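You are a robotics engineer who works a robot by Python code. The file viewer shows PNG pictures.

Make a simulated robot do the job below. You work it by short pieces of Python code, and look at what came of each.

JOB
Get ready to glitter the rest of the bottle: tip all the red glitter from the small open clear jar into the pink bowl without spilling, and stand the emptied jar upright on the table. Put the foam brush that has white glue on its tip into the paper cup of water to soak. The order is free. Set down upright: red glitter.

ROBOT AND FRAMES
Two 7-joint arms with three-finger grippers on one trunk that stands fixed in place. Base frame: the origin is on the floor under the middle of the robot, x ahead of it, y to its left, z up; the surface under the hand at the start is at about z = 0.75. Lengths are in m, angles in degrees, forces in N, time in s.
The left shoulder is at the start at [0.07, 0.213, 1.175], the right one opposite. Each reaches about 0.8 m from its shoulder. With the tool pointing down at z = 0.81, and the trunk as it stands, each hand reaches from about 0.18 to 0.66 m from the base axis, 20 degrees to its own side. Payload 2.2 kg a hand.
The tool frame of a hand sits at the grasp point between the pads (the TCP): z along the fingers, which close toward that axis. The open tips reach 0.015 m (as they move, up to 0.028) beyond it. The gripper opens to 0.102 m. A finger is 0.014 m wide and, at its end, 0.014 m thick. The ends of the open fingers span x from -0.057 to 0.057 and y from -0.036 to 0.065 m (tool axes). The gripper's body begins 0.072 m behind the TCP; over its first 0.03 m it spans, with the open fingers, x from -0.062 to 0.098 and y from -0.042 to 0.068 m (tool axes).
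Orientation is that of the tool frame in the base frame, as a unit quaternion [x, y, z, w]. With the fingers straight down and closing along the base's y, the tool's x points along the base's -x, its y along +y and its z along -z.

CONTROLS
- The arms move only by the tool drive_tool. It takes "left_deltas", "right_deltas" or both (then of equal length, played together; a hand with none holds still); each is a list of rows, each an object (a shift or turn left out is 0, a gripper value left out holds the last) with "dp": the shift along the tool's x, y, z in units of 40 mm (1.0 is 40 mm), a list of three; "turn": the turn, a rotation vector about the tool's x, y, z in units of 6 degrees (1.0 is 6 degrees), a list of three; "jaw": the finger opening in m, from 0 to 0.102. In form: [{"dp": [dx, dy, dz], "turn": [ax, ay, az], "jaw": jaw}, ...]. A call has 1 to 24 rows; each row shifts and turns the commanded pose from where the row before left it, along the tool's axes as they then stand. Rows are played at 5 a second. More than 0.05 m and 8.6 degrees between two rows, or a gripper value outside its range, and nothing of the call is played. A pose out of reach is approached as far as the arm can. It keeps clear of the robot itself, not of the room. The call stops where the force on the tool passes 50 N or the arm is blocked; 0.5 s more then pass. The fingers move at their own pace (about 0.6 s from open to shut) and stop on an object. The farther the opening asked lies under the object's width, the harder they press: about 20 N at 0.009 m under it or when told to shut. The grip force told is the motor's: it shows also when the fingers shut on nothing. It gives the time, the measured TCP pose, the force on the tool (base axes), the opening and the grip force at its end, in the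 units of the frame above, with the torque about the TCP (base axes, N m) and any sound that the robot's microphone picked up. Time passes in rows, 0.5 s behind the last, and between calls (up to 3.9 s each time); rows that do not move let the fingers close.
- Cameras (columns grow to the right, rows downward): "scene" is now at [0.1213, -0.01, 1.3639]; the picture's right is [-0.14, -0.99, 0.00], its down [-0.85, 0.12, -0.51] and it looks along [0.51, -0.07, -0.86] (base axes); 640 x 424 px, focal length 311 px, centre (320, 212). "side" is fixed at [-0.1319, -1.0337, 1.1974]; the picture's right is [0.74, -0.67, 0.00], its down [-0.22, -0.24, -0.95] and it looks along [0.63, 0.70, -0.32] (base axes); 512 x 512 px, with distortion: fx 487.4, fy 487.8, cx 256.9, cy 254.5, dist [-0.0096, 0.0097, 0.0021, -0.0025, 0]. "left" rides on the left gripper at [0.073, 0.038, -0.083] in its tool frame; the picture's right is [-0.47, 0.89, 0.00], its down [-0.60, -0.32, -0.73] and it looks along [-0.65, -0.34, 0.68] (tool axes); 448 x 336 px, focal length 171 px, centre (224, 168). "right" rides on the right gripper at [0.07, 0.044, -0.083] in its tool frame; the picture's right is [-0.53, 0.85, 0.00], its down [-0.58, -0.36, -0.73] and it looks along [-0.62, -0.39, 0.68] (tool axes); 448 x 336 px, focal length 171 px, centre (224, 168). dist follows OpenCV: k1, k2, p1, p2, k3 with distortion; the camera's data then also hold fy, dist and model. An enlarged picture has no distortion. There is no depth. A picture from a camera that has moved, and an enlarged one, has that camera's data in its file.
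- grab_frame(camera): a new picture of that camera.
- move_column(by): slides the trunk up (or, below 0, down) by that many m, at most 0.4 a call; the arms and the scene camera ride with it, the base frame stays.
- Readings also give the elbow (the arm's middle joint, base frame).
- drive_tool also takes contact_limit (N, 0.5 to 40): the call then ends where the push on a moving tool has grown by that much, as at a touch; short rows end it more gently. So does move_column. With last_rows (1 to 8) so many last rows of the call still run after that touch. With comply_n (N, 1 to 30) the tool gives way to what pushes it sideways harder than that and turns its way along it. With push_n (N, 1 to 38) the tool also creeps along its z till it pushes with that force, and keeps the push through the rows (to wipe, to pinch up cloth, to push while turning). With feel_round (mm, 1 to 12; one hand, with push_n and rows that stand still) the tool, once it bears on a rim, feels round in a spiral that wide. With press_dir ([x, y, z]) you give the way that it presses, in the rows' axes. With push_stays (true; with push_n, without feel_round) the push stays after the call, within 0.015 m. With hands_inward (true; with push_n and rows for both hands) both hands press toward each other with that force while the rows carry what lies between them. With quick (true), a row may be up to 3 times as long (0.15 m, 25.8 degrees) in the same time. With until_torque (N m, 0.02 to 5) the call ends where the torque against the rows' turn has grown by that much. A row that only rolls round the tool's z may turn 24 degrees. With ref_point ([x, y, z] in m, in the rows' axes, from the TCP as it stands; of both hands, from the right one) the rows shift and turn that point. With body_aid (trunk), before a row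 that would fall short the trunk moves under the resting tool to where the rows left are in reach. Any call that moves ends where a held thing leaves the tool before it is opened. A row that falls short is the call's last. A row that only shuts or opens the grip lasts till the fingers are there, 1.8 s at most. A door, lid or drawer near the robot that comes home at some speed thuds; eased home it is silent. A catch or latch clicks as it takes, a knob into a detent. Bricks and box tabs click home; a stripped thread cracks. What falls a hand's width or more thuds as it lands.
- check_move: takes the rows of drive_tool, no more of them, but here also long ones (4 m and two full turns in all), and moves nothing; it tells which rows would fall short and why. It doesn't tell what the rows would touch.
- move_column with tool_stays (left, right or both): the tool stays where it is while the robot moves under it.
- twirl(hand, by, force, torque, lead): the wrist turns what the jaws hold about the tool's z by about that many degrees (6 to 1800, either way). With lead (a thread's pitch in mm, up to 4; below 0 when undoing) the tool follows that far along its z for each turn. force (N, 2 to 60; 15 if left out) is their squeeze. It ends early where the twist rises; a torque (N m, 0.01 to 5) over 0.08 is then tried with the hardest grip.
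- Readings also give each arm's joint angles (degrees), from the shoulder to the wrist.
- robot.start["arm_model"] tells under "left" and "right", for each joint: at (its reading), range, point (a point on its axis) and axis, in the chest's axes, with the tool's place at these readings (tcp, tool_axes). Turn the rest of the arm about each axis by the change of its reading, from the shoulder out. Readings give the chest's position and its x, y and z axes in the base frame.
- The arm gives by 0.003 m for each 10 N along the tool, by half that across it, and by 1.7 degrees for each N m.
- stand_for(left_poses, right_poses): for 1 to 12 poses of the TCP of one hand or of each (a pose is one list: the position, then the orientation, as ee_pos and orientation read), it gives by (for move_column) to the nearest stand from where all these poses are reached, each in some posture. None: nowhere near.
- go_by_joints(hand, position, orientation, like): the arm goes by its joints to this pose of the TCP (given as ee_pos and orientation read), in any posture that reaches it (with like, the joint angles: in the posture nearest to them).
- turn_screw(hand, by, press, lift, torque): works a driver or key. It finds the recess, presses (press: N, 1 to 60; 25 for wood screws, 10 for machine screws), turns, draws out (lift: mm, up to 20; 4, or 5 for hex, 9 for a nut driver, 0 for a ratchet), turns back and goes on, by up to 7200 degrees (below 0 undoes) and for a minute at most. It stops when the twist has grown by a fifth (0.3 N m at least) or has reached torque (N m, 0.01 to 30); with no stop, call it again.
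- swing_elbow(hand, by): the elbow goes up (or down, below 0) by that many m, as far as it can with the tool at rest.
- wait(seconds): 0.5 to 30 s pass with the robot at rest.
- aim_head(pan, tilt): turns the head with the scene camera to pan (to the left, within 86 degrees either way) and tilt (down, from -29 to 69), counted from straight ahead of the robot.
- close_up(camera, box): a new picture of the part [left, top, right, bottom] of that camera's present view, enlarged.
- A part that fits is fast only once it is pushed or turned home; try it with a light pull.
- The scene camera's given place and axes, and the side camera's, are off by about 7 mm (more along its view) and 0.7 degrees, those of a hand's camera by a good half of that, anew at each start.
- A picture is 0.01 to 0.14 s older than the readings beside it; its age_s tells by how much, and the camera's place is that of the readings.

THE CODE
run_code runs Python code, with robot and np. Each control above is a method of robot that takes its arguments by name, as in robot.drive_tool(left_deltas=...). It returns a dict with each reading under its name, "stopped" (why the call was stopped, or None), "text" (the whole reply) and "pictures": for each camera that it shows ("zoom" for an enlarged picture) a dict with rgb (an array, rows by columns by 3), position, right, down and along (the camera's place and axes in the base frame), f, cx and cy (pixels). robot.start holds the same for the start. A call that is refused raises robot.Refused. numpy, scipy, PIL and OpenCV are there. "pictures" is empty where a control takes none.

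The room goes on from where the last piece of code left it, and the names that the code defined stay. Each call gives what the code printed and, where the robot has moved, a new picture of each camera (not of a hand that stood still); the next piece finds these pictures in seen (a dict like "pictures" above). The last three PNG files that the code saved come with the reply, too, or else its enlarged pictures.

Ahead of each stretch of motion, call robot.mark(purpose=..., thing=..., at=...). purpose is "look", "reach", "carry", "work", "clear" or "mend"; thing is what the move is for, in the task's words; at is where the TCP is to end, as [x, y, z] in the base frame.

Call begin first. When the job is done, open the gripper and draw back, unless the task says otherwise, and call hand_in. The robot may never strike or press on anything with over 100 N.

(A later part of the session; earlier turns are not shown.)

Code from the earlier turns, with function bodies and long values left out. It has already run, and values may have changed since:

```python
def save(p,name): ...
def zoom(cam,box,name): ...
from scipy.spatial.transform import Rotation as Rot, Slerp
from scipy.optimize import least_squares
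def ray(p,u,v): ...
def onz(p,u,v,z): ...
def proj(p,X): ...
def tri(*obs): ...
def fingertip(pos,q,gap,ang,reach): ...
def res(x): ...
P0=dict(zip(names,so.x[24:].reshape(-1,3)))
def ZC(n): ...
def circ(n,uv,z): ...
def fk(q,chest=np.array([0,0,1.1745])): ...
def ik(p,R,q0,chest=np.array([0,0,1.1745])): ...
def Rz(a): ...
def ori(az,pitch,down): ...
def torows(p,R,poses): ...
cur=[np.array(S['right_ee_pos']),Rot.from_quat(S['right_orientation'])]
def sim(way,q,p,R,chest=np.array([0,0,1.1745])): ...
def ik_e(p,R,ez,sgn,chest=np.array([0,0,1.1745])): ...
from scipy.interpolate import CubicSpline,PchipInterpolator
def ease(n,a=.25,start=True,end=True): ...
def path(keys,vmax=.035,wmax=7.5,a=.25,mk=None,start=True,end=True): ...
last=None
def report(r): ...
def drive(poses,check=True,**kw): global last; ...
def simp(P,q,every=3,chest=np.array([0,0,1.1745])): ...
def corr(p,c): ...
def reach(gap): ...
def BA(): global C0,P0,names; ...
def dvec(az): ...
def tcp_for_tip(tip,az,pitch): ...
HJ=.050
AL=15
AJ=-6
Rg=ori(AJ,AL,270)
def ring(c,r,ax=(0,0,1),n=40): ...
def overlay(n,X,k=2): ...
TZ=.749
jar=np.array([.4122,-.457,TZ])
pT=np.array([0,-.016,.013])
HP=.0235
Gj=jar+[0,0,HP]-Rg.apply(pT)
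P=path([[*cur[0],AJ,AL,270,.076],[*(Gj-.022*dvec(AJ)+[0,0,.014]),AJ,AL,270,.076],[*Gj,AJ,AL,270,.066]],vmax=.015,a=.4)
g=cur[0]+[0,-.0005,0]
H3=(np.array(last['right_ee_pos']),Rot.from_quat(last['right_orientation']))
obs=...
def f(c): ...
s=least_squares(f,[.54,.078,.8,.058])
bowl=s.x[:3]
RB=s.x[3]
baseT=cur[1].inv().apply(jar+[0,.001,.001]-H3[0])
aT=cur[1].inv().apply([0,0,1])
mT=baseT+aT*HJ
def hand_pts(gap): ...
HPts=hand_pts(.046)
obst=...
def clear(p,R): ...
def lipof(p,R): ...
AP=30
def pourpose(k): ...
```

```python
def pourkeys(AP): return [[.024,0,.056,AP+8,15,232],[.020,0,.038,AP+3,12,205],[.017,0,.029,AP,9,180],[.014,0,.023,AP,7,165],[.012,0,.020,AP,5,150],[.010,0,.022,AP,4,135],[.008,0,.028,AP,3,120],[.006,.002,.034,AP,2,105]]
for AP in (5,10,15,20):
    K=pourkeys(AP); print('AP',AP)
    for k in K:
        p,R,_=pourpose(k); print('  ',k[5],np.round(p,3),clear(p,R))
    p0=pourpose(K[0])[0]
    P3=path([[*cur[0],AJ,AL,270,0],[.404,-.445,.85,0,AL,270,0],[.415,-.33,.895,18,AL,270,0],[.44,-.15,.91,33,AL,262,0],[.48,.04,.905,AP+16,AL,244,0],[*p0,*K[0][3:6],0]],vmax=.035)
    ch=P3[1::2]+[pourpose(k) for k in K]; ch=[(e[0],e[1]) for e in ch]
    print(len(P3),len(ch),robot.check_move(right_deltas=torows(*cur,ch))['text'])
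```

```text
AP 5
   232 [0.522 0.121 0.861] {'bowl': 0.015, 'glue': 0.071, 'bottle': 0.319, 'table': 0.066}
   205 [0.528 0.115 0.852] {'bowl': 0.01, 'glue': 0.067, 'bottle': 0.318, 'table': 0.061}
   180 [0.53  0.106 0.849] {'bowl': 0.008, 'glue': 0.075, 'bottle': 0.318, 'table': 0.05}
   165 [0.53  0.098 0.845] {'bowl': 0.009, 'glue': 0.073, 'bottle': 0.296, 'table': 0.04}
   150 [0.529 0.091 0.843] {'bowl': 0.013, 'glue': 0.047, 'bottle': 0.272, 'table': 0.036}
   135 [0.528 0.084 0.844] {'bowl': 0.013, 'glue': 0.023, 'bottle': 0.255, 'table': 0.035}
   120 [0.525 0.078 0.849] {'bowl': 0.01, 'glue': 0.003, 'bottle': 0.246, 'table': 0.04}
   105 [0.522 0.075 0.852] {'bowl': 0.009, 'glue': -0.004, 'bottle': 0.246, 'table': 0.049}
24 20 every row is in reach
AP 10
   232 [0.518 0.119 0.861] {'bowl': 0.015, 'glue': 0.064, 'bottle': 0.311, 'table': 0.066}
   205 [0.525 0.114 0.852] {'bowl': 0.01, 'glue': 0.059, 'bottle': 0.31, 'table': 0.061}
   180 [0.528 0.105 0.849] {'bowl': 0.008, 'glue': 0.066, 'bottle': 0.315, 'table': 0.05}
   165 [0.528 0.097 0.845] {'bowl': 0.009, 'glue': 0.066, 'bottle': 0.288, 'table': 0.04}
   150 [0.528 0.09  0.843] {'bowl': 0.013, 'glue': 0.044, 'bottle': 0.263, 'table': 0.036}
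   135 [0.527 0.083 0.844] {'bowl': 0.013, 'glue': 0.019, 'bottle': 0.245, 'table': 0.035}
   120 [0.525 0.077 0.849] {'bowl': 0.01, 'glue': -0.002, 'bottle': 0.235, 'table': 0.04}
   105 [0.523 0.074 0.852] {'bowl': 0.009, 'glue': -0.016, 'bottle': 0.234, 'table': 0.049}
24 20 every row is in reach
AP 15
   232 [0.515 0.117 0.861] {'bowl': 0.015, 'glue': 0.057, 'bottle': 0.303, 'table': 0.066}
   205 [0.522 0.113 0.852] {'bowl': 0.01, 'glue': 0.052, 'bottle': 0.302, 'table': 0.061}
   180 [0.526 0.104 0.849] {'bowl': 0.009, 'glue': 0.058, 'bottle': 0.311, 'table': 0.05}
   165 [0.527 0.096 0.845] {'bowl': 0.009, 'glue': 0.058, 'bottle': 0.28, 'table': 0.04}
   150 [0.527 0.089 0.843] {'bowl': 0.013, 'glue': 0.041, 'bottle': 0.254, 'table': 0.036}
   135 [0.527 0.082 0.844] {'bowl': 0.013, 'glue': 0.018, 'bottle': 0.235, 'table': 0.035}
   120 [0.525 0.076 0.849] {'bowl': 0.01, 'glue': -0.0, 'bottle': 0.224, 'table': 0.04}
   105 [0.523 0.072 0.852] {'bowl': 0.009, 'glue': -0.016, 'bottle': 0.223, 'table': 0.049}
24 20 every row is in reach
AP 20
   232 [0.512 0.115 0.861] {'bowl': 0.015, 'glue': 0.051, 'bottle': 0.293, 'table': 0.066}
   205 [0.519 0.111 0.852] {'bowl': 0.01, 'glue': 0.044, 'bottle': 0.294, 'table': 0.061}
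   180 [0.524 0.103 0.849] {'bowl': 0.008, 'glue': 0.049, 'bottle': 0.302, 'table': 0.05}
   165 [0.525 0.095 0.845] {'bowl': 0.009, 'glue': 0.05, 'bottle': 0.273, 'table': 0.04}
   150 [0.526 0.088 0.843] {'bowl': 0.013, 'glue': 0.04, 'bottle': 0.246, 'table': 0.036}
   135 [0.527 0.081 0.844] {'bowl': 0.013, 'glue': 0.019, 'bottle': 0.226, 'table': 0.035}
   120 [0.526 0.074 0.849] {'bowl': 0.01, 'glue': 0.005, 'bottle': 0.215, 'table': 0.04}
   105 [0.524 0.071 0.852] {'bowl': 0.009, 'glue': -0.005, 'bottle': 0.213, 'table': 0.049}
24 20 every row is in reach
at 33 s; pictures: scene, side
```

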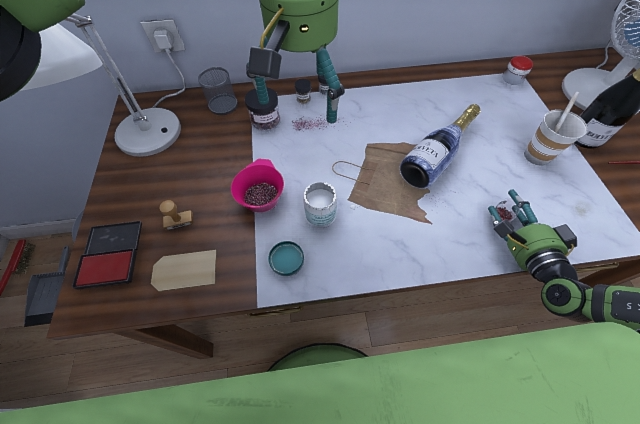

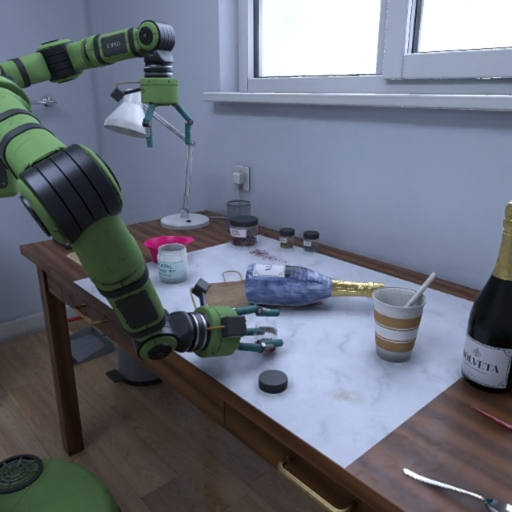

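```python
AP=12; K=pourkeys(AP); p0=pourpose(K[0])[0]
robot.mark(purpose='carry',thing='jar of red glitter to the pink bowl',at=np.round(p0,3).tolist())
up=np.array([.404,-.452,.83])
P=[(cur[0],cur[1],.0375)]+[(e[0],e[1],None) for e in path([[*cur[0],AJ,AL,270,0],[*up,-4,AL,270,0]],vmax=.015,a=.4)]
r=drive(P)
zoom('side',[215,270,305,360],'dj4');zoom('right',[140,85,300,205],'rj4')
P3=path([[*up,-4,AL,270,0],[.408,-.41,.875,7,AL,270,0],[.418,-.31,.897,20,AL,269,0],[.44,-.15,.908,33,AL,260,0],[.48,.03,.902,AP+17,AL,243,0],[*p0,*K[0][3:6],0]],vmax=.034,a=.22)
P3=[(e[0],e[1],None) for e in P3];print(len(P3))
for e in P3[::2]: print(np.round(e[0],3),clear(e[0],e[1]))
qq=simp(P3,last['right_joint angles'],2)
print(robot.check_move(right_deltas=torows(*cur,P3[:24]))['text'])
P4=path([k+[0] for k in K[:6]],mk=pourpose,wmax=5);qq=simp(P4,qq,2)
```

```text
stopped None {'t': 39.8, 'right_ee_pos': [0.4065, -0.4512, 0.8305], 'right_force': [0.2, -0.1, -0.4], 'right_torque': [-0.01, 0.01, 0.04], 'right_finger_gap': 0.0454, 'right_grip_force': 19.5, 'right_joint angles': [-9.3, 85.9, -54.7, 108.3, -69.8, -53.5, -119.5], 'right_elbow': [0.0822, -0.5112, 1.1273], 'chest position': [0.0006, -0.0005, 1.174]}
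err [0.0025 0.0008 0.0005] [ 0.08  0.12 -0.23]
dj4 {'position': [-0.1319, -1.0337, 1.1974], 'right': [0.7449, -0.6672, 0.0], 'down': [-0.2156, -0.2407, -0.9463], 'along': [0.6314, 0.7049, -0.3232], 'f': 2773.3, 'cx': 238.0, 'cy': -87.8, 'age_s': 0.012, 'rgb': (512, 512, 3)}
rj4 {'position': [0.3424, -0.3774, 0.8934], 'right': [0.1794, -0.5495, 0.8159], 'down': [-0.8405, -0.5166, -0.163], 'along': [0.5111, -0.6566, -0.5546], 'f': 479.1, 'cx': 235.2, 'cy': 232.4, 'age_s': 0.023, 'rgb': (336, 448, 3)}
22
[ 0.404 -0.449  0.834] {'bowl': 0.425, 'glue': 0.303, 'bottle': 0.123, 'table': 0.043}
[ 0.407 -0.425  0.865] {'bowl': 0.423, 'glue': 0.301, 'bottle': 0.114, 'table': 0.073}
[ 0.412 -0.367  0.888] {'bowl': 0.371, 'glue': 0.254, 'bottle': 0.087, 'table': 0.096}
[ 0.419 -0.302  0.898] {'bowl': 0.309, 'glue': 0.19, 'bottle': 0.068, 'table': 0.106}
[ 0.427 -0.236  0.904] {'bowl': 0.248, 'glue': 0.128, 'bottle': 0.083, 'table': 0.111}
[ 0.437 -0.169  0.908] {'bowl': 0.19, 'glue': 0.071, 'bottle': 0.123, 'table': 0.114}
[ 0.448 -0.104  0.908] {'bowl': 0.131, 'glue': 0.035, 'bottle': 0.163, 'table': 0.113}
[ 0.462 -0.038  0.906] {'bowl': 0.081, 'glue': 0.031, 'bottle': 0.198, 'table': 0.11}
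[0.479 0.026 0.902] {'bowl': 0.055, 'glue': 0.04, 'bottle': 0.239, 'table': 0.106}
[0.5   0.083 0.884] {'bowl': 0.04, 'glue': 0.059, 'bottle': 0.279, 'table': 0.088}
[0.515 0.114 0.864] {'bowl': 0.019, 'glue': 0.059, 'bottle': 0.304, 'table': 0.068}
   1 [ 0.405 -0.441  0.847] [ -10.   89.  -55.  111.  -73.  -53. -118.] dq 3 er 0.0 [ 0.08 -0.51  1.15]
   3 [ 0.409 -0.399  0.879] [  -9.   95.  -54.  117.  -78.  -49. -116.] dq 3 er 0.0 [ 0.09 -0.52  1.17]
   5 [ 0.415 -0.335  0.894] [  -7.   93.  -51.  123.  -78.  -42. -122.] dq 4 er 0.0 [ 0.09 -0.52  1.17]
   7 [ 0.423 -0.269  0.901] [  -3.   86.  -48.  128.  -72.  -32. -134.] dq 6 er 0.0 [ 0.09 -0.51  1.13]
   9 [ 0.432 -0.202  0.906] [   5.   77.  -51.  130.  -56.  -25. -152.] dq 10 er 0.0 [ 0.1  -0.5   1.09]
   11 [ 0.442 -0.136  0.908] [  19.   66.  -62.  131.  -36.  -29. -171.] dq 9 er 0.0 [ 0.13 -0.48  1.04]
   13 [ 0.455 -0.071  0.907] [  33.   54.  -77.  129.  -30.  -42. -172.] dq 7 er 0.0 [ 0.19 -0.44  1.01]
   15 [ 0.47  -0.006  0.904] [  35.   39.  -78.  123.  -27.  -51. -172.] dq 8 er 0.0 [ 0.22 -0.38  0.97]
   17 [0.489 0.057 0.896] [  34.   24.  -77.  113.  -28.  -56. -169.] dq 8 er 0.0 [ 0.24 -0.31  0.94]
   19 [0.509 0.102 0.872] [  32.   11.  -75.   98.  -34.  -57. -161.] dq 7 er 0.0 [ 0.24 -0.24  0.92]
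   21 [0.517 0.118 0.861] [  31.    6.  -74.   92.  -37.  -57. -157.] dq 2 er 0.0 [ 0.23 -0.22  0.92]
every row is in reach
   1 [0.518 0.118 0.86 ] [  31.    6.  -74.   91.  -38.  -57. -155.] dq 2 er 0.0 [ 0.23 -0.21  0.92]
   3 [0.519 0.117 0.857] [  29.    4.  -72.   89.  -41.  -56. -149.] dq 4 er 0.0 [ 0.22 -0.21  0.91]
   5 [0.522 0.116 0.854] [  26.    3.  -70.   88.  -45.  -55. -140.] dq 5 er 0.0 [ 0.21 -0.2   0.91]
   7 [0.524 0.114 0.852] [  24.    1.  -67.   86.  -49.  -54. -130.] dq 5 er 0.0 [ 0.2  -0.19  0.9 ]
   9 [0.525 0.111 0.851] [  22.   -0.  -65.   85.  -53.  -53. -120.] dq 5 er 0.0 [ 0.19 -0.19  0.9 ]
   11 [0.527 0.108 0.85 ] [  20.   -1.  -63.   83.  -57.  -52. -110.] dq 5 er 0.0 [ 0.19 -0.18  0.9 ]
   13 [0.527 0.104 0.848] [ 19.  -1. -61.  83. -61. -50. -99.] dq 6 er 0.0 [ 0.18 -0.18  0.89]
   15 [0.528 0.098 0.846] [ 17.  -1. -60.  82. -64. -48. -87.] dq 6 er 0.0 [ 0.17 -0.18  0.89]
   17 [0.528 0.094 0.844] [ 16.  -1. -59.  82. -68. -46. -75.] dq 6 er 0.0 [ 0.17 -0.18  0.89]
   19 [0.528 0.089 0.843] [ 15.  -1. -58.  82. -71. -45. -64.] dq 5 er 0.0 [ 0.16 -0.18  0.89]
   21 [0.527 0.085 0.843] [ 14.  -1. -57.  82. -72. -44. -55.] dq 4 er 0.0 [ 0.16 -0.19  0.89]
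   23 [0.527 0.083 0.844] [ 13.  -0. -56.  82. -73. -43. -51.] dq 2 er 0.0 [ 0.16 -0.19  0.89]
   24 [0.527 0.083 0.844] [ 13.  -0. -56.  83. -73. -43. -50.] dq 1 er 0.0 [ 0.16 -0.19  0.88]
at 41 s; pictures: scene, right, side, dj4.png, rj4.png
```

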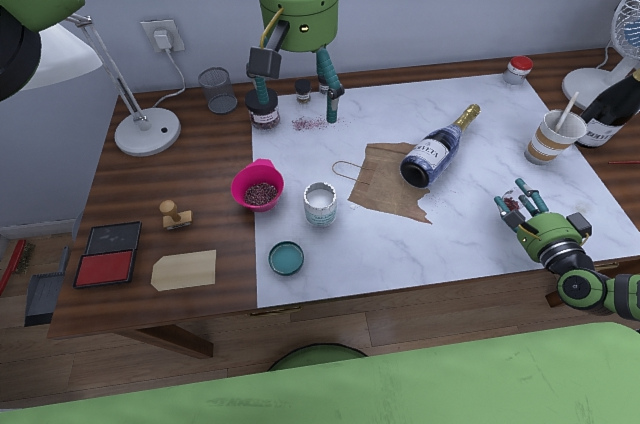

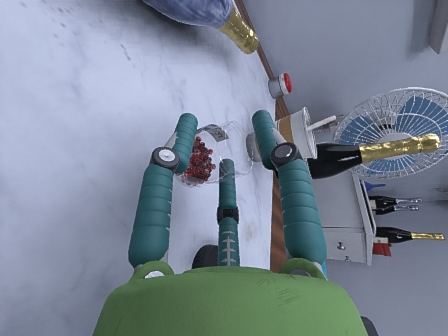

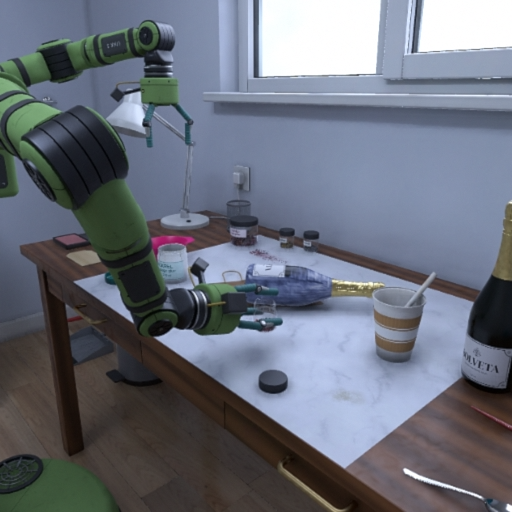

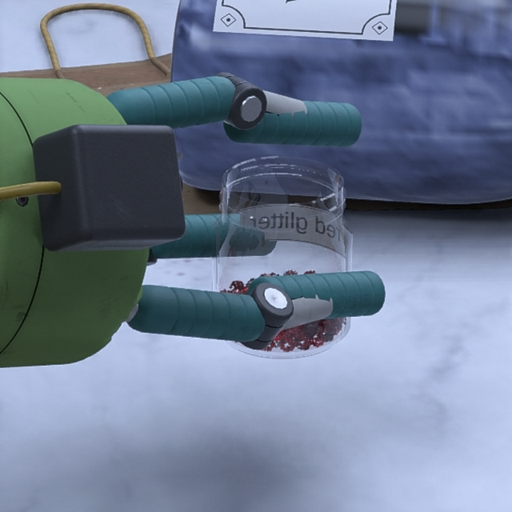

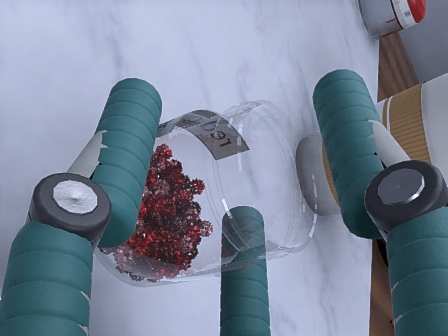

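```python
AP=15; K=pourkeys(AP); K[0][2]=.062; p0=pourpose(K[0])[0]
P3=path([[*up,-4,AL,270,0],[.408,-.41,.875,7,AL,270,0],[.418,-.31,.897,21,AL,269,0],[.44,-.15,.91,37,AL,259,0],[.48,.03,.906,AP+20,AL,242,0],[*p0,*K[0][3:6],0]],vmax=.032,a=.24)
P3=[(e[0],e[1],None) for e in P3];print(len(P3))
qq=simp(P3,last['right_joint angles'],3)
robot.mark(purpose='carry',thing='jar of red glitter to the pink bowl',at=np.round(p0,3).tolist())
r=drive(P3)
zoom('side',[110,190,210,290],'dp');zoom('right',[100,60,340,240],'rp');zoom('scene',[190,135,340,235],'sp')
```

```text
24
   2 [ 0.406 -0.431  0.859] [  -9.   92.  -55.  113.  -74.  -52. -117.] dq 3 er 0.0 [ 0.08 -0.52  1.16]
   5 [ 0.413 -0.353  0.891] [  -8.   94.  -52.  121.  -80.  -44. -119.] dq 3 er 0.0 [ 0.09 -0.52  1.17]
   8 [ 0.424 -0.261  0.903] [  -3.   86.  -48.  127.  -76.  -29. -130.] dq 6 er 0.0 [ 0.09 -0.51  1.13]
   11 [ 0.437 -0.169  0.91 ] [  14.   73.  -57.  129.  -49.  -20. -157.] dq 13 er 0.0 [ 0.11 -0.5   1.07]
   14 [ 0.454 -0.077  0.909] [  32.   57.  -74.  129.  -28.  -34. -172.] dq 6 er 0.0 [ 0.18 -0.45  1.02]
   17 [0.475 0.013 0.907] [  37.   38.  -78.  121.  -23.  -45. -172.] dq 7 er 0.0 [ 0.23 -0.37  0.97]
   20 [0.502 0.09  0.884] [  34.   17.  -75.  105.  -29.  -53. -165.] dq 6 er 0.0 [ 0.24 -0.28  0.93]
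   23 [0.515 0.117 0.867] [  32.    8.  -74.   94.  -35.  -55. -160.] dq 1 er 0.0 [ 0.24 -0.23  0.92]
stopped None {'t': 46.9, 'right_ee_pos': [0.5146, 0.1167, 0.8654], 'right_force': [-0.2, 0.1, -0.4], 'right_torque': [-0.02, -0.01, 0.0], 'right_finger_gap': 0.0454, 'right_grip_force': 19.2, 'right_joint angles': [43.8, 10.0, -88.3, 94.0, -30.6, -61.8, -146.4], 'right_elbow': [0.282, -0.2381, 0.9576], 'chest position': [-0.0, -0.0003, 1.1748]}
err [-0.0004 -0.0004 -0.0019] [ 0.14  0.   -0.06]
dp {'position': [-0.1319, -1.0337, 1.1974], 'right': [0.7449, -0.6672, 0.0], 'down': [-0.2156, -0.2407, -0.9463], 'along': [0.6314, 0.7049, -0.3232], 'f': 2495.0, 'cx': 751.5, 'cy': 330.5, 'age_s': 0.014, 'rgb': (512, 512, 3)}
rp {'position': [0.4493, 0.1194, 0.9625], 'right': [0.4463, -0.8347, 0.3228], 'down': [-0.714, -0.5495, -0.4338], 'along': [0.5394, -0.0369, -0.8412], 'f': 319.4, 'cx': 231.5, 'cy': 201.6, 'age_s': 0.015, 'rgb': (336, 448, 3)}
sp {'position': [0.1213, -0.0099, 1.3636], 'right': [-0.1388, -0.9903, 0.0], 'down': [-0.8492, 0.119, -0.5145], 'along': [0.5095, -0.0714, -0.8575], 'f': 1319.1, 'cx': 553.2, 'cy': 326.5, 'age_s': 0.022, 'rgb': (424, 640, 3)}
at 48 s; pictures: scene, right, side, dp.png, rp.png, sp.png
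```

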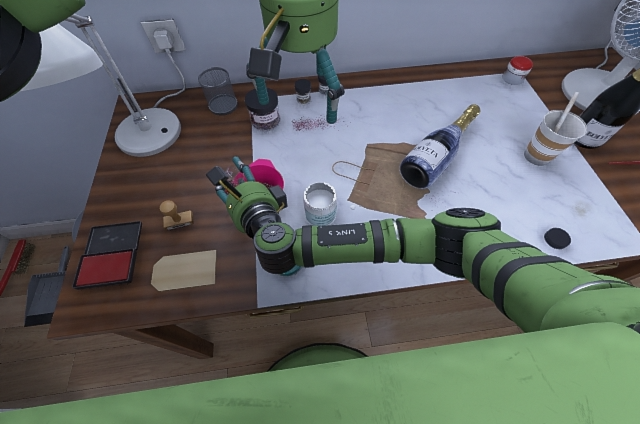

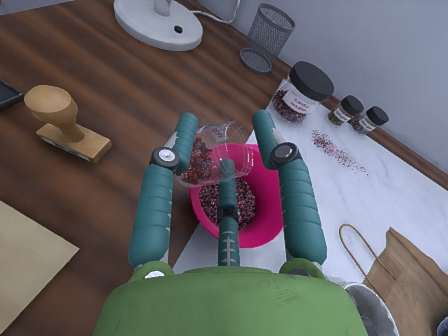

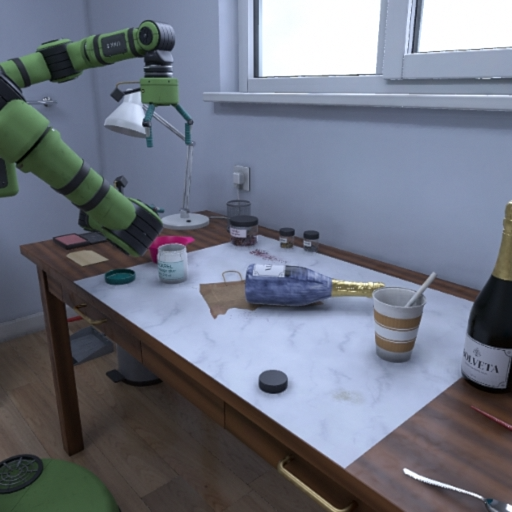

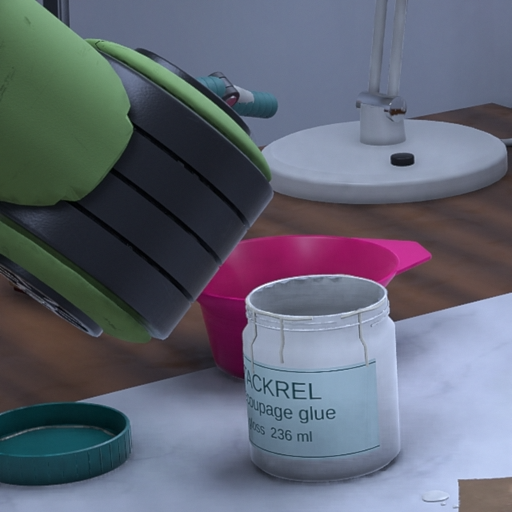

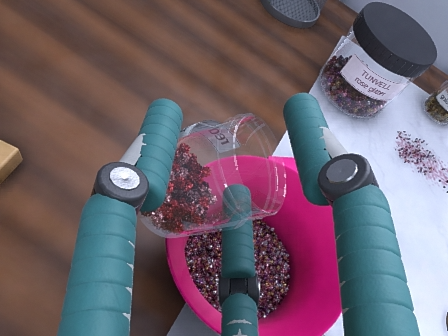

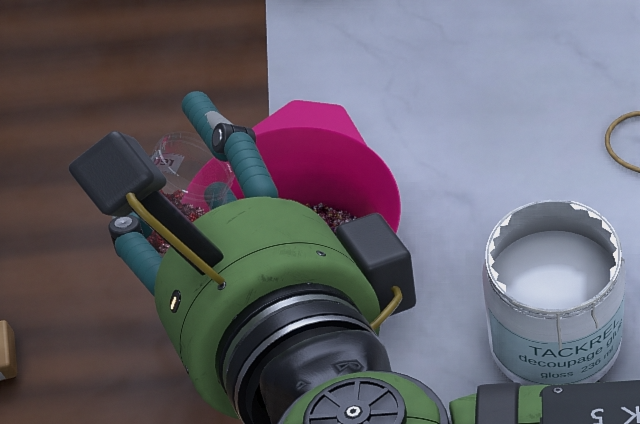

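```python
zoom('right',[160,110,340,255],'rp2')
Hn=(np.array(last['right_ee_pos']),Rot.from_quat(last['right_orientation']))
X=np.r_[ring(bowl,RB,n=60),ring(Hn[0]+Hn[1].apply(mT),.0195,Hn[1].apply(aT)),ring(P0['glue'],.031)]
overlay('rp2',X);overlay('sp',X)
P4=path([k+[0] for k in K[:6]],mk=pourpose,wmax=5);qq=simp(P4,last['right_joint angles'],4)
```

```text
rp2 {'position': [0.4493, 0.1196, 0.9626], 'right': [0.4466, -0.8345, 0.3228], 'down': [-0.7138, -0.5498, -0.4338], 'along': [0.5394, -0.0367, -0.8412], 'f': 396.5, 'cx': 163.8, 'cy': 134.4, 'age_s': 0.026, 'rgb': (336, 448, 3)}
   3 [0.517 0.116 0.861] [  41.    9.  -86.   92.  -34.  -61. -139.] dq 3 er 0.0 [ 0.27 -0.23  0.95]
   7 [0.522 0.113 0.852] [  35.    7.  -81.   88.  -42.  -60. -121.] dq 5 er 0.0 [ 0.25 -0.22  0.93]
   11 [0.525 0.107 0.85 ] [  30.    5.  -76.   85.  -49.  -58. -102.] dq 5 er 0.0 [ 0.23 -0.21  0.92]
   15 [0.527 0.098 0.846] [ 26.   5. -72.  84. -56. -54. -81.] dq 5 er 0.0 [ 0.21 -0.21  0.91]
   19 [0.527 0.088 0.843] [ 23.   5. -69.  83. -62. -51. -59.] dq 5 er 0.0 [ 0.2  -0.21  0.9 ]
   23 [0.527 0.082 0.844] [ 21.   6. -67.  84. -65. -49. -46.] dq 2 er 0.0 [ 0.19 -0.22  0.9 ]
   24 [0.527 0.082 0.844] [ 21.   6. -67.  84. -65. -49. -46.] dq 1 er 0.0 [ 0.19 -0.22  0.9 ]
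at 50 s; pictures: rp2.png, sp.png
```

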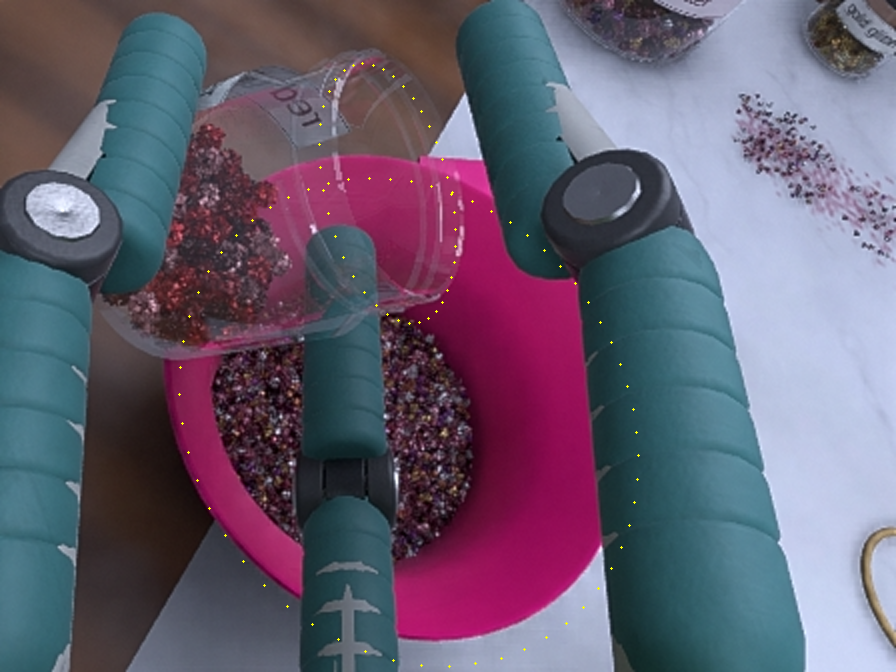

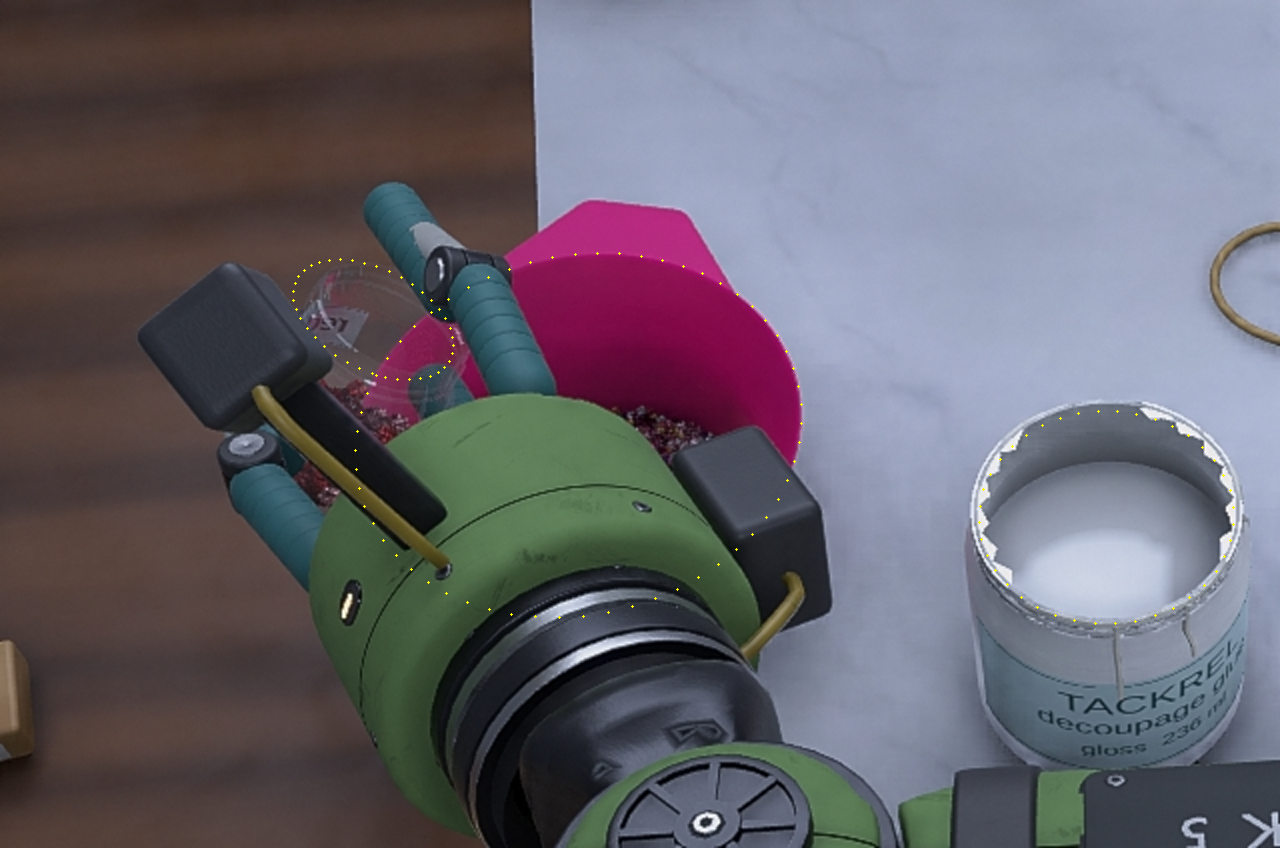

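```python
bowl=bowl+[.003,.003,.0015]
obst['bowl']=np.r_[ring(bowl,RB,n=90),ring(bowl-[0,0,.01],RB-.008,n=60)]; obst['glue']=obst['glue']+[.003,.003,.0015]
Ka=np.array(K,float); spK=PchipInterpolator(270-Ka[:,5],Ka)
steps=[2,4,5,5,5,5,4.5,4,3.5,3,2.5]+[2.3]*12+[1.4]
psi=38+np.cumsum(steps);print(psi[-1])
off0=cur[0]-pourpose(K[0])[0]
P4=[]
for i,ps in enumerate(psi):
    p,R,_=pourpose(spK(ps)); P4.append((p+off0*max(0,1-(i+1)/6),R,None))
print(min(clear(e[0],e[1])['bowl'] for e in P4))
robot.mark(purpose='work',thing='tip the red glitter into the pink bowl',at=np.round(pourpose(K[5])[0],3).tolist())
r=drive(P4);print(r['text'][-300:])
zoom('side',[110,190,210,290],'dp');zoom('right',[100,60,340,240],'rp');zoom('scene',[190,135,340,235],'sp')
```

```text
110.49999999999997
0.008
stopped None {'t': 55.3, 'right_ee_pos': [0.5303, 0.0963, 0.8461], 'right_force': [0.9, -0.4, -0.9], 'right_torque': [0.01, 0.01, 0.0], 'right_finger_gap': 0.0454, 'right_grip_force': 19.4, 'right_joint angles': [24.6, 4.3, -69.8, 82.8, -59.3, -51.7, -71.9], 'right_elbow': [0.2044, -0.2077, 0.9059], 'chest position': [-0.0, -0.0001, 1.1748]}
err [ 0.0004 -0.0004  0.0007] [ 0.03 -0.24  0.22]
.7, -71.9]
right_elbow: [0.2044, -0.2077, 0.9059]
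right joints allow a turn about the tool's z of: [140.0, -150.0]
trunk travel left (down, up): [-0.713, 0.227]
chest position: [-0.0, -0.0001, 1.1748]
chest axes: [[1.0, 0.0, 0.0], [0.0, 1.0, -0.0001], [0.0, 0.0001, 1.0]]
head pan, tilt: [-8.0, 59.0]
dp {'position': [-0.1319, -1.0337, 1.1974], 'right': [0.7449, -0.6672, 0.0], 'down': [-0.2156, -0.2407, -0.9463], 'along': [0.6314, 0.7049, -0.3232], 'f': 2495.0, 'cx': 751.5, 'cy': 330.5, 'age_s': 0.019, 'rgb': (512, 512, 3)}
rp {'position': [0.4733, 0.0136, 0.9043], 'right': [0.0777, -0.6077, -0.7904], 'down': [-0.886, 0.3214, -0.3342], 'along': [0.4571, 0.7262, -0.5135], 'f': 319.4, 'cx': 231.5, 'cy': 201.6, 'age_s': 0.039, 'rgb': (336, 448, 3)}
sp {'position': [0.1213, -0.01, 1.3636], 'right': [-0.1388, -0.9903, 0.0], 'down': [-0.8492, 0.119, -0.5145], 'along': [0.5095, -0.0714, -0.8575], 'f': 1319.1, 'cx': 553.2, 'cy': 326.5, 'age_s': 0.023, 'rgb': (424, 640, 3)}
at 56 s; pictures: scene, right, side, dp.png, rp.png, sp.png
```

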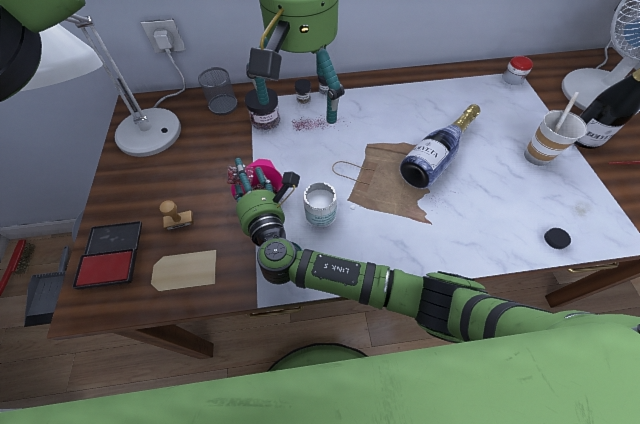

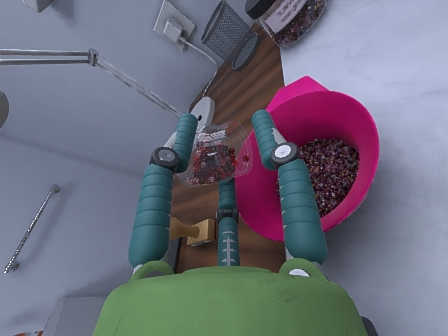

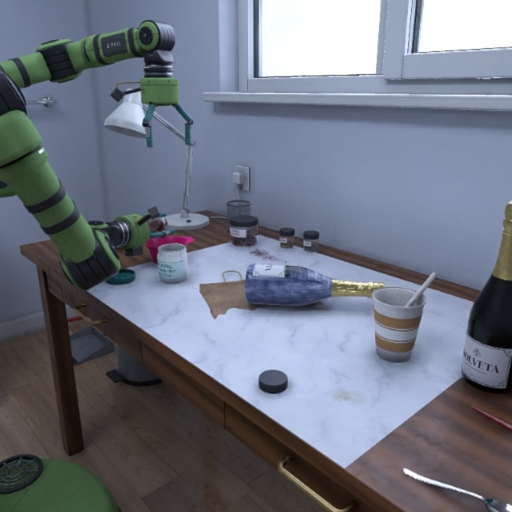

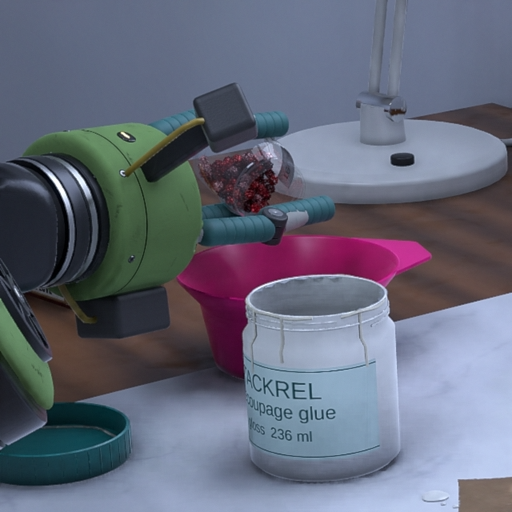

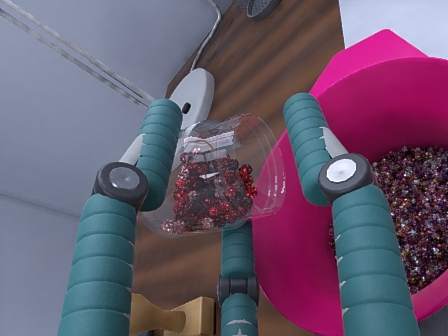

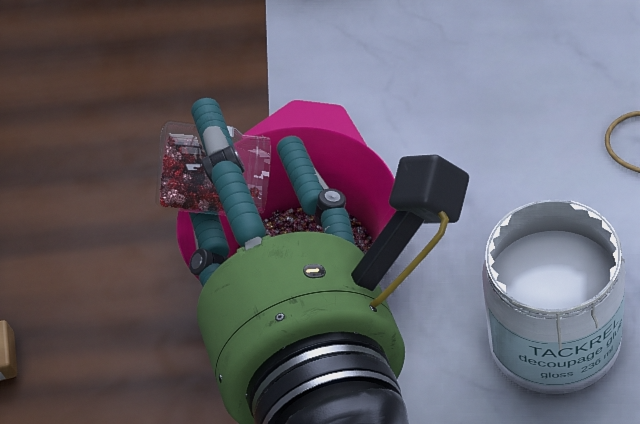

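```python
obst['glue']=np.r_[obst['glue'],np.concatenate([ring(P0['glue']+[.003,.003,.002],r_) for r_ in(.01,.02)])]
for az in (15,5,0,-5):
  for dn,pit in((150,5),(135,4),(125,3),(115,2),(105,1),(95,0)):
    for h in np.arange(0.012,.08,.002):
        p,R,_=pourpose([.014,0,h,az,pit,dn]); c=clear(p,R)
        if c['bowl']>=.007 and c['glue']>=.011: break
    print(az,dn,pit,'tilt',round(np.degrees(np.arccos(R.apply(aT)[2]))),'lip h',round(h,3),np.round(p,3),c)
  print(robot.check_move(right_deltas=torows(*cur,[pourpose([.014,0,.022,(az+15)/2,4,135]),pourpose([.014,0,.03,az,2,115]),(p,R)]))['text'])
```

```text
15 150 5 tilt 117 lip h 0.014 [0.53  0.094 0.838] {'bowl': 0.007, 'glue': 0.036, 'bottle': 0.257, 'table': 0.032}
15 135 4 tilt 132 lip h 0.016 [0.529 0.089 0.84 ] {'bowl': 0.007, 'glue': 0.012, 'bottle': 0.24, 'table': 0.03}
15 125 3 tilt 141 lip h 0.034 [0.528 0.086 0.857] {'bowl': 0.019, 'glue': 0.012, 'bottle': 0.235, 'table': 0.047}
15 115 2 tilt 150 lip h 0.052 [0.526 0.083 0.873] {'bowl': 0.031, 'glue': 0.012, 'bottle': 0.234, 'table': 0.065}
15 105 1 tilt 158 lip h 0.07 [0.522 0.082 0.889] {'bowl': 0.043, 'glue': 0.012, 'bottle': 0.238, 'table': 0.085}
15 95 0 tilt 164 lip h 0.078 [0.517 0.085 0.896] {'bowl': 0.047, 'glue': 0.005, 'bottle': 0.246, 'table': 0.085}
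every row is in reach
5 150 5 tilt 117 lip h 0.014 [0.532 0.096 0.838] {'bowl': 0.007, 'glue': 0.043, 'bottle': 0.274, 'table': 0.032}
5 135 4 tilt 132 lip h 0.016 [0.53  0.091 0.84 ] {'bowl': 0.007, 'glue': 0.019, 'bottle': 0.259, 'table': 0.03}
5 125 3 tilt 141 lip h 0.026 [0.529 0.088 0.849] {'bowl': 0.011, 'glue': 0.011, 'bottle': 0.254, 'table': 0.039}
5 115 2 tilt 150 lip h 0.044 [0.526 0.086 0.865] {'bowl': 0.023, 'glue': 0.011, 'bottle': 0.254, 'table': 0.057}
5 105 1 tilt 158 lip h 0.058 [0.523 0.085 0.877] {'bowl': 0.032, 'glue': 0.011, 'bottle': 0.257, 'table': 0.073}
5 95 0 tilt 164 lip h 0.036 [0.518 0.089 0.854] {'bowl': 0.007, 'glue': 0.011, 'bottle': 0.264, 'table': 0.043}
every row is in reach
0 150 5 tilt 117 lip h 0.014 [0.533 0.097 0.838] {'bowl': 0.007, 'glue': 0.048, 'bottle': 0.284, 'table': 0.032}
0 135 4 tilt 132 lip h 0.016 [0.531 0.092 0.84 ] {'bowl': 0.007, 'glue': 0.026, 'bottle': 0.269, 'table': 0.03}
0 125 3 tilt 141 lip h 0.022 [0.529 0.089 0.845] {'bowl': 0.007, 'glue': 0.016, 'bottle': 0.264, 'table': 0.035}
0 115 2 tilt 150 lip h 0.028 [0.527 0.087 0.849] {'bowl': 0.007, 'glue': 0.012, 'bottle': 0.263, 'table': 0.041}
0 105 1 tilt 158 lip h 0.034 [0.523 0.087 0.853] {'bowl': 0.008, 'glue': 0.015, 'bottle': 0.266, 'table': 0.049}
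0 95 0 tilt 164 lip h 0.036 [0.519 0.091 0.854] {'bowl': 0.007, 'glue': 0.022, 'bottle': 0.276, 'table': 0.043}
every row is in reach
-5 150 5 tilt 117 lip h 0.014 [0.535 0.098 0.838] {'bowl': 0.007, 'glue': 0.055, 'bottle': 0.293, 'table': 0.032}
-5 135 4 tilt 132 lip h 0.016 [0.532 0.093 0.84 ] {'bowl': 0.007, 'glue': 0.034, 'bottle': 0.28, 'table': 0.03}
-5 125 3 tilt 141 lip h 0.022 [0.53  0.09  0.845] {'bowl': 0.007, 'glue': 0.026, 'bottle': 0.275, 'table': 0.035}
-5 115 2 tilt 150 lip h 0.028 [0.527 0.089 0.849] {'bowl': 0.007, 'glue': 0.023, 'bottle': 0.274, 'table': 0.041}
-5 105 1 tilt 158 lip h 0.034 [0.524 0.089 0.853] {'bowl': 0.008, 'glue': 0.027, 'bottle': 0.278, 'table': 0.049}
-5 95 0 tilt 164 lip h 0.036 [0.52  0.093 0.854] {'bowl': 0.007, 'glue': 0.034, 'bottle': 0.287, 'table': 0.043}
every row is in reach
at 59 s; pictures: scene, side
```

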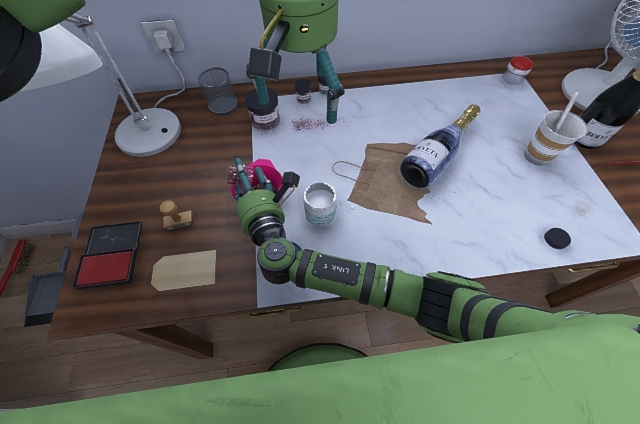

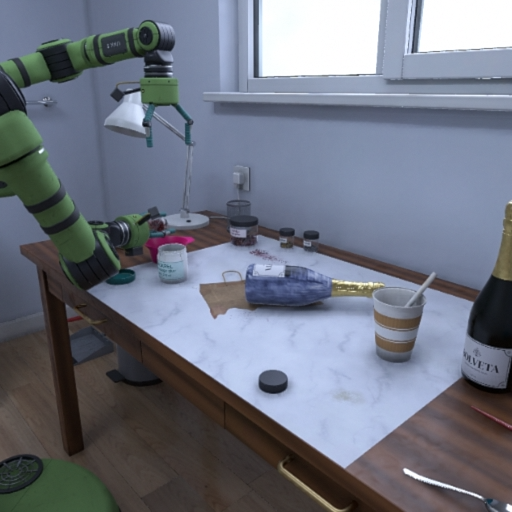

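```python
k0=spK(psi[-1]).tolist()
K2=np.array([k0,[.013,0,.0165,12,5,150],[.013,0,.017,5,4,135],[.013,0,.023,0,3,125],[.012,0,.029,-4,2,115],[.011,0,.035,-5,1,105],[.008,.004,.037,-5,0,95]])
spK2=PchipInterpolator(270-K2[:,5],K2)
psi2=psi[-1]+ease(24,.12)*(142-psi[-1])
P5=[pourpose(spK2(s)) for s in psi2]
print({k:min(clear(e[0],e[1])[k] for e in P5) for k in('bowl','glue','table')})
robot.mark(purpose='work',thing='tip the red glitter into the pink bowl',at=np.round(P5[-1][0],3).tolist())
r=drive(P5);print([l for l in r['text'].split('\n') if 'sound' in l or 'heard' in l])
zoom('side',[130,200,200,270],'dp');zoom('right',[160,70,400,250],'rp');zoom('scene',[190,135,340,235],'sp')
```

```text
{'bowl': 0.007, 'glue': 0.016, 'table': 0.031}
stopped None {'t': 64.9, 'right_ee_pos': [0.5301, 0.0898, 0.8448], 'right_force': [0.0, -0.9, 0.4], 'right_torque': [0.01, 0.0, 0.02], 'right_finger_gap': 0.0454, 'right_grip_force': 19.8, 'right_joint angles': [19.6, -5.7, -63.9, 73.0, -73.1, -60.5, -36.3], 'right_elbow': [0.1808, -0.1573, 0.8977], 'chest position': [-0.0, -0.0002, 1.1748]}
err [0.0004 0.001  0.0009] [-0.02 -0.22  0.17]
[]
dp {'position': [-0.1319, -1.0337, 1.1974], 'right': [0.7449, -0.6672, 0.0], 'down': [-0.2156, -0.2407, -0.9463], 'along': [0.6314, 0.7049, -0.3232], 'f': 3565.2, 'cx': 927.7, 'cy': 398.9, 'age_s': 0.045, 'rgb': (512, 512, 3)}
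rp {'position': [0.4513, 0.005, 0.8583], 'right': [-0.0522, -0.1003, -0.9936], 'down': [-0.7516, 0.659, -0.027], 'along': [0.6575, 0.7454, -0.1097], 'f': 319.4, 'cx': 119.5, 'cy': 182.9, 'age_s': 0.019, 'rgb': (336, 448, 3)}
sp {'position': [0.1213, -0.01, 1.3636], 'right': [-0.1388, -0.9903, 0.0], 'down': [-0.8492, 0.119, -0.5145], 'along': [0.5096, -0.0714, -0.8575], 'f': 1319.1, 'cx': 553.2, 'cy': 326.5, 'age_s': 0.026, 'rgb': (424, 640, 3)}
at 66 s; pictures: scene, right, side, dp.png, rp.png, sp.png
```

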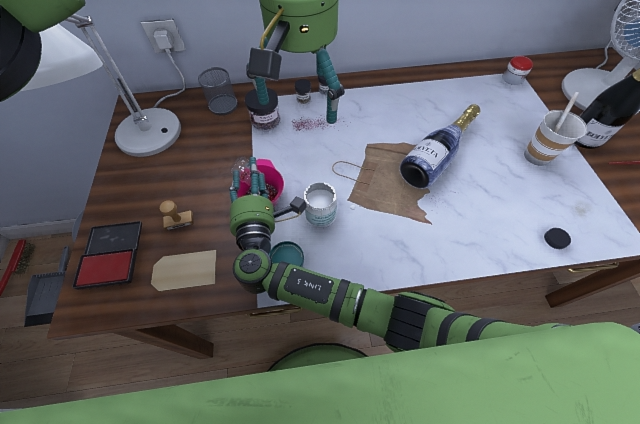

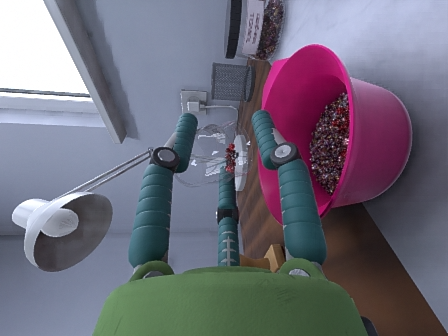

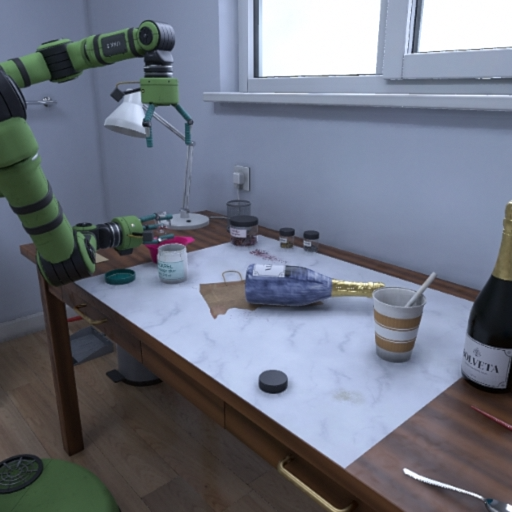

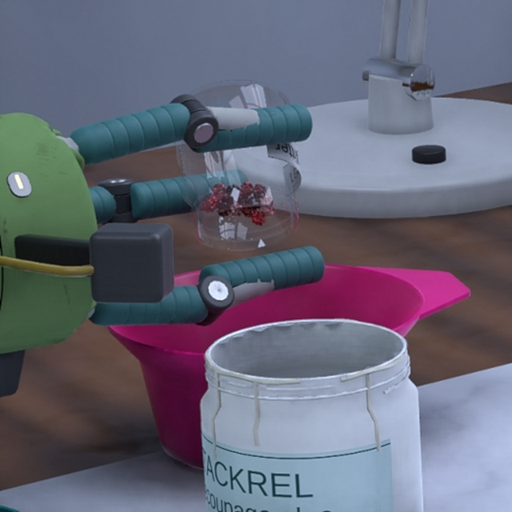

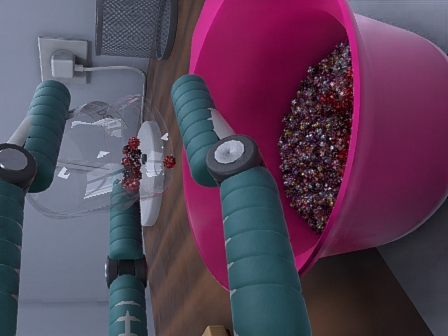

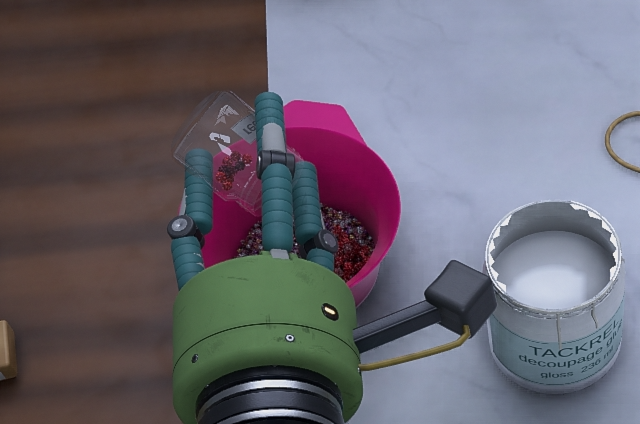

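```python
psi3=142+ease(14,.2)*(164-142)
P6=[pourpose(spK2(s)) for s in psi3]
print({k:min(clear(e[0],e[1])[k] for e in P6) for k in('bowl','glue','table')})
robot.mark(purpose='work',thing='tip the red glitter into the pink bowl',at=np.round(P6[-1][0],3).tolist())
r=drive(P6)
zoom('side',[130,200,200,270],'dp');zoom('right',[165,95,315,208],'rp');zoom('scene',[190,135,340,235],'sp')
```

```text
{'bowl': 0.008, 'glue': 0.016, 'table': 0.035}
stopped None {'t': 69.5, 'right_ee_pos': [0.5237, 0.0876, 0.8549], 'right_force': [-1.2, 0.2, -0.1], 'right_torque': [-0.05, -0.02, 0.01], 'right_finger_gap': 0.0454, 'right_grip_force': 19.3, 'right_joint angles': [24.2, -7.6, -71.2, 69.5, -70.1, -73.2, -11.0], 'right_elbow': [0.1988, -0.1503, 0.9071], 'chest position': [-0.0, -0.0003, 1.1745]}
err [-0.0001  0.0018  0.0007] [ 0.18 -0.3   0.01]
dp {'position': [-0.1319, -1.0337, 1.1974], 'right': [0.7449, -0.6672, 0.0], 'down': [-0.2156, -0.2407, -0.9463], 'along': [0.6314, 0.7049, -0.3232], 'f': 3565.2, 'cx': 927.7, 'cy': 398.9, 'age_s': 0.026, 'rgb': (512, 512, 3)}
rp {'position': [0.4353, 0.016, 0.8326], 'right': [0.0099, 0.284, -0.9588], 'down': [-0.6692, 0.7144, 0.2045], 'along': [0.743, 0.6396, 0.1971], 'f': 508.8, 'cx': 176.4, 'cy': 217.1, 'age_s': 0.034, 'rgb': (336, 448, 3)}
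sp {'position': [0.1213, -0.01, 1.3632], 'right': [-0.1388, -0.9903, 0.0], 'down': [-0.8492, 0.119, -0.5145], 'along': [0.5096, -0.0714, -0.8575], 'f': 1319.1, 'cx': 553.2, 'cy': 326.5, 'age_s': 0.018, 'rgb': (424, 640, 3)}
at 70 s; pictures: scene, right, side, dp.png, rp.png, sp.png
```

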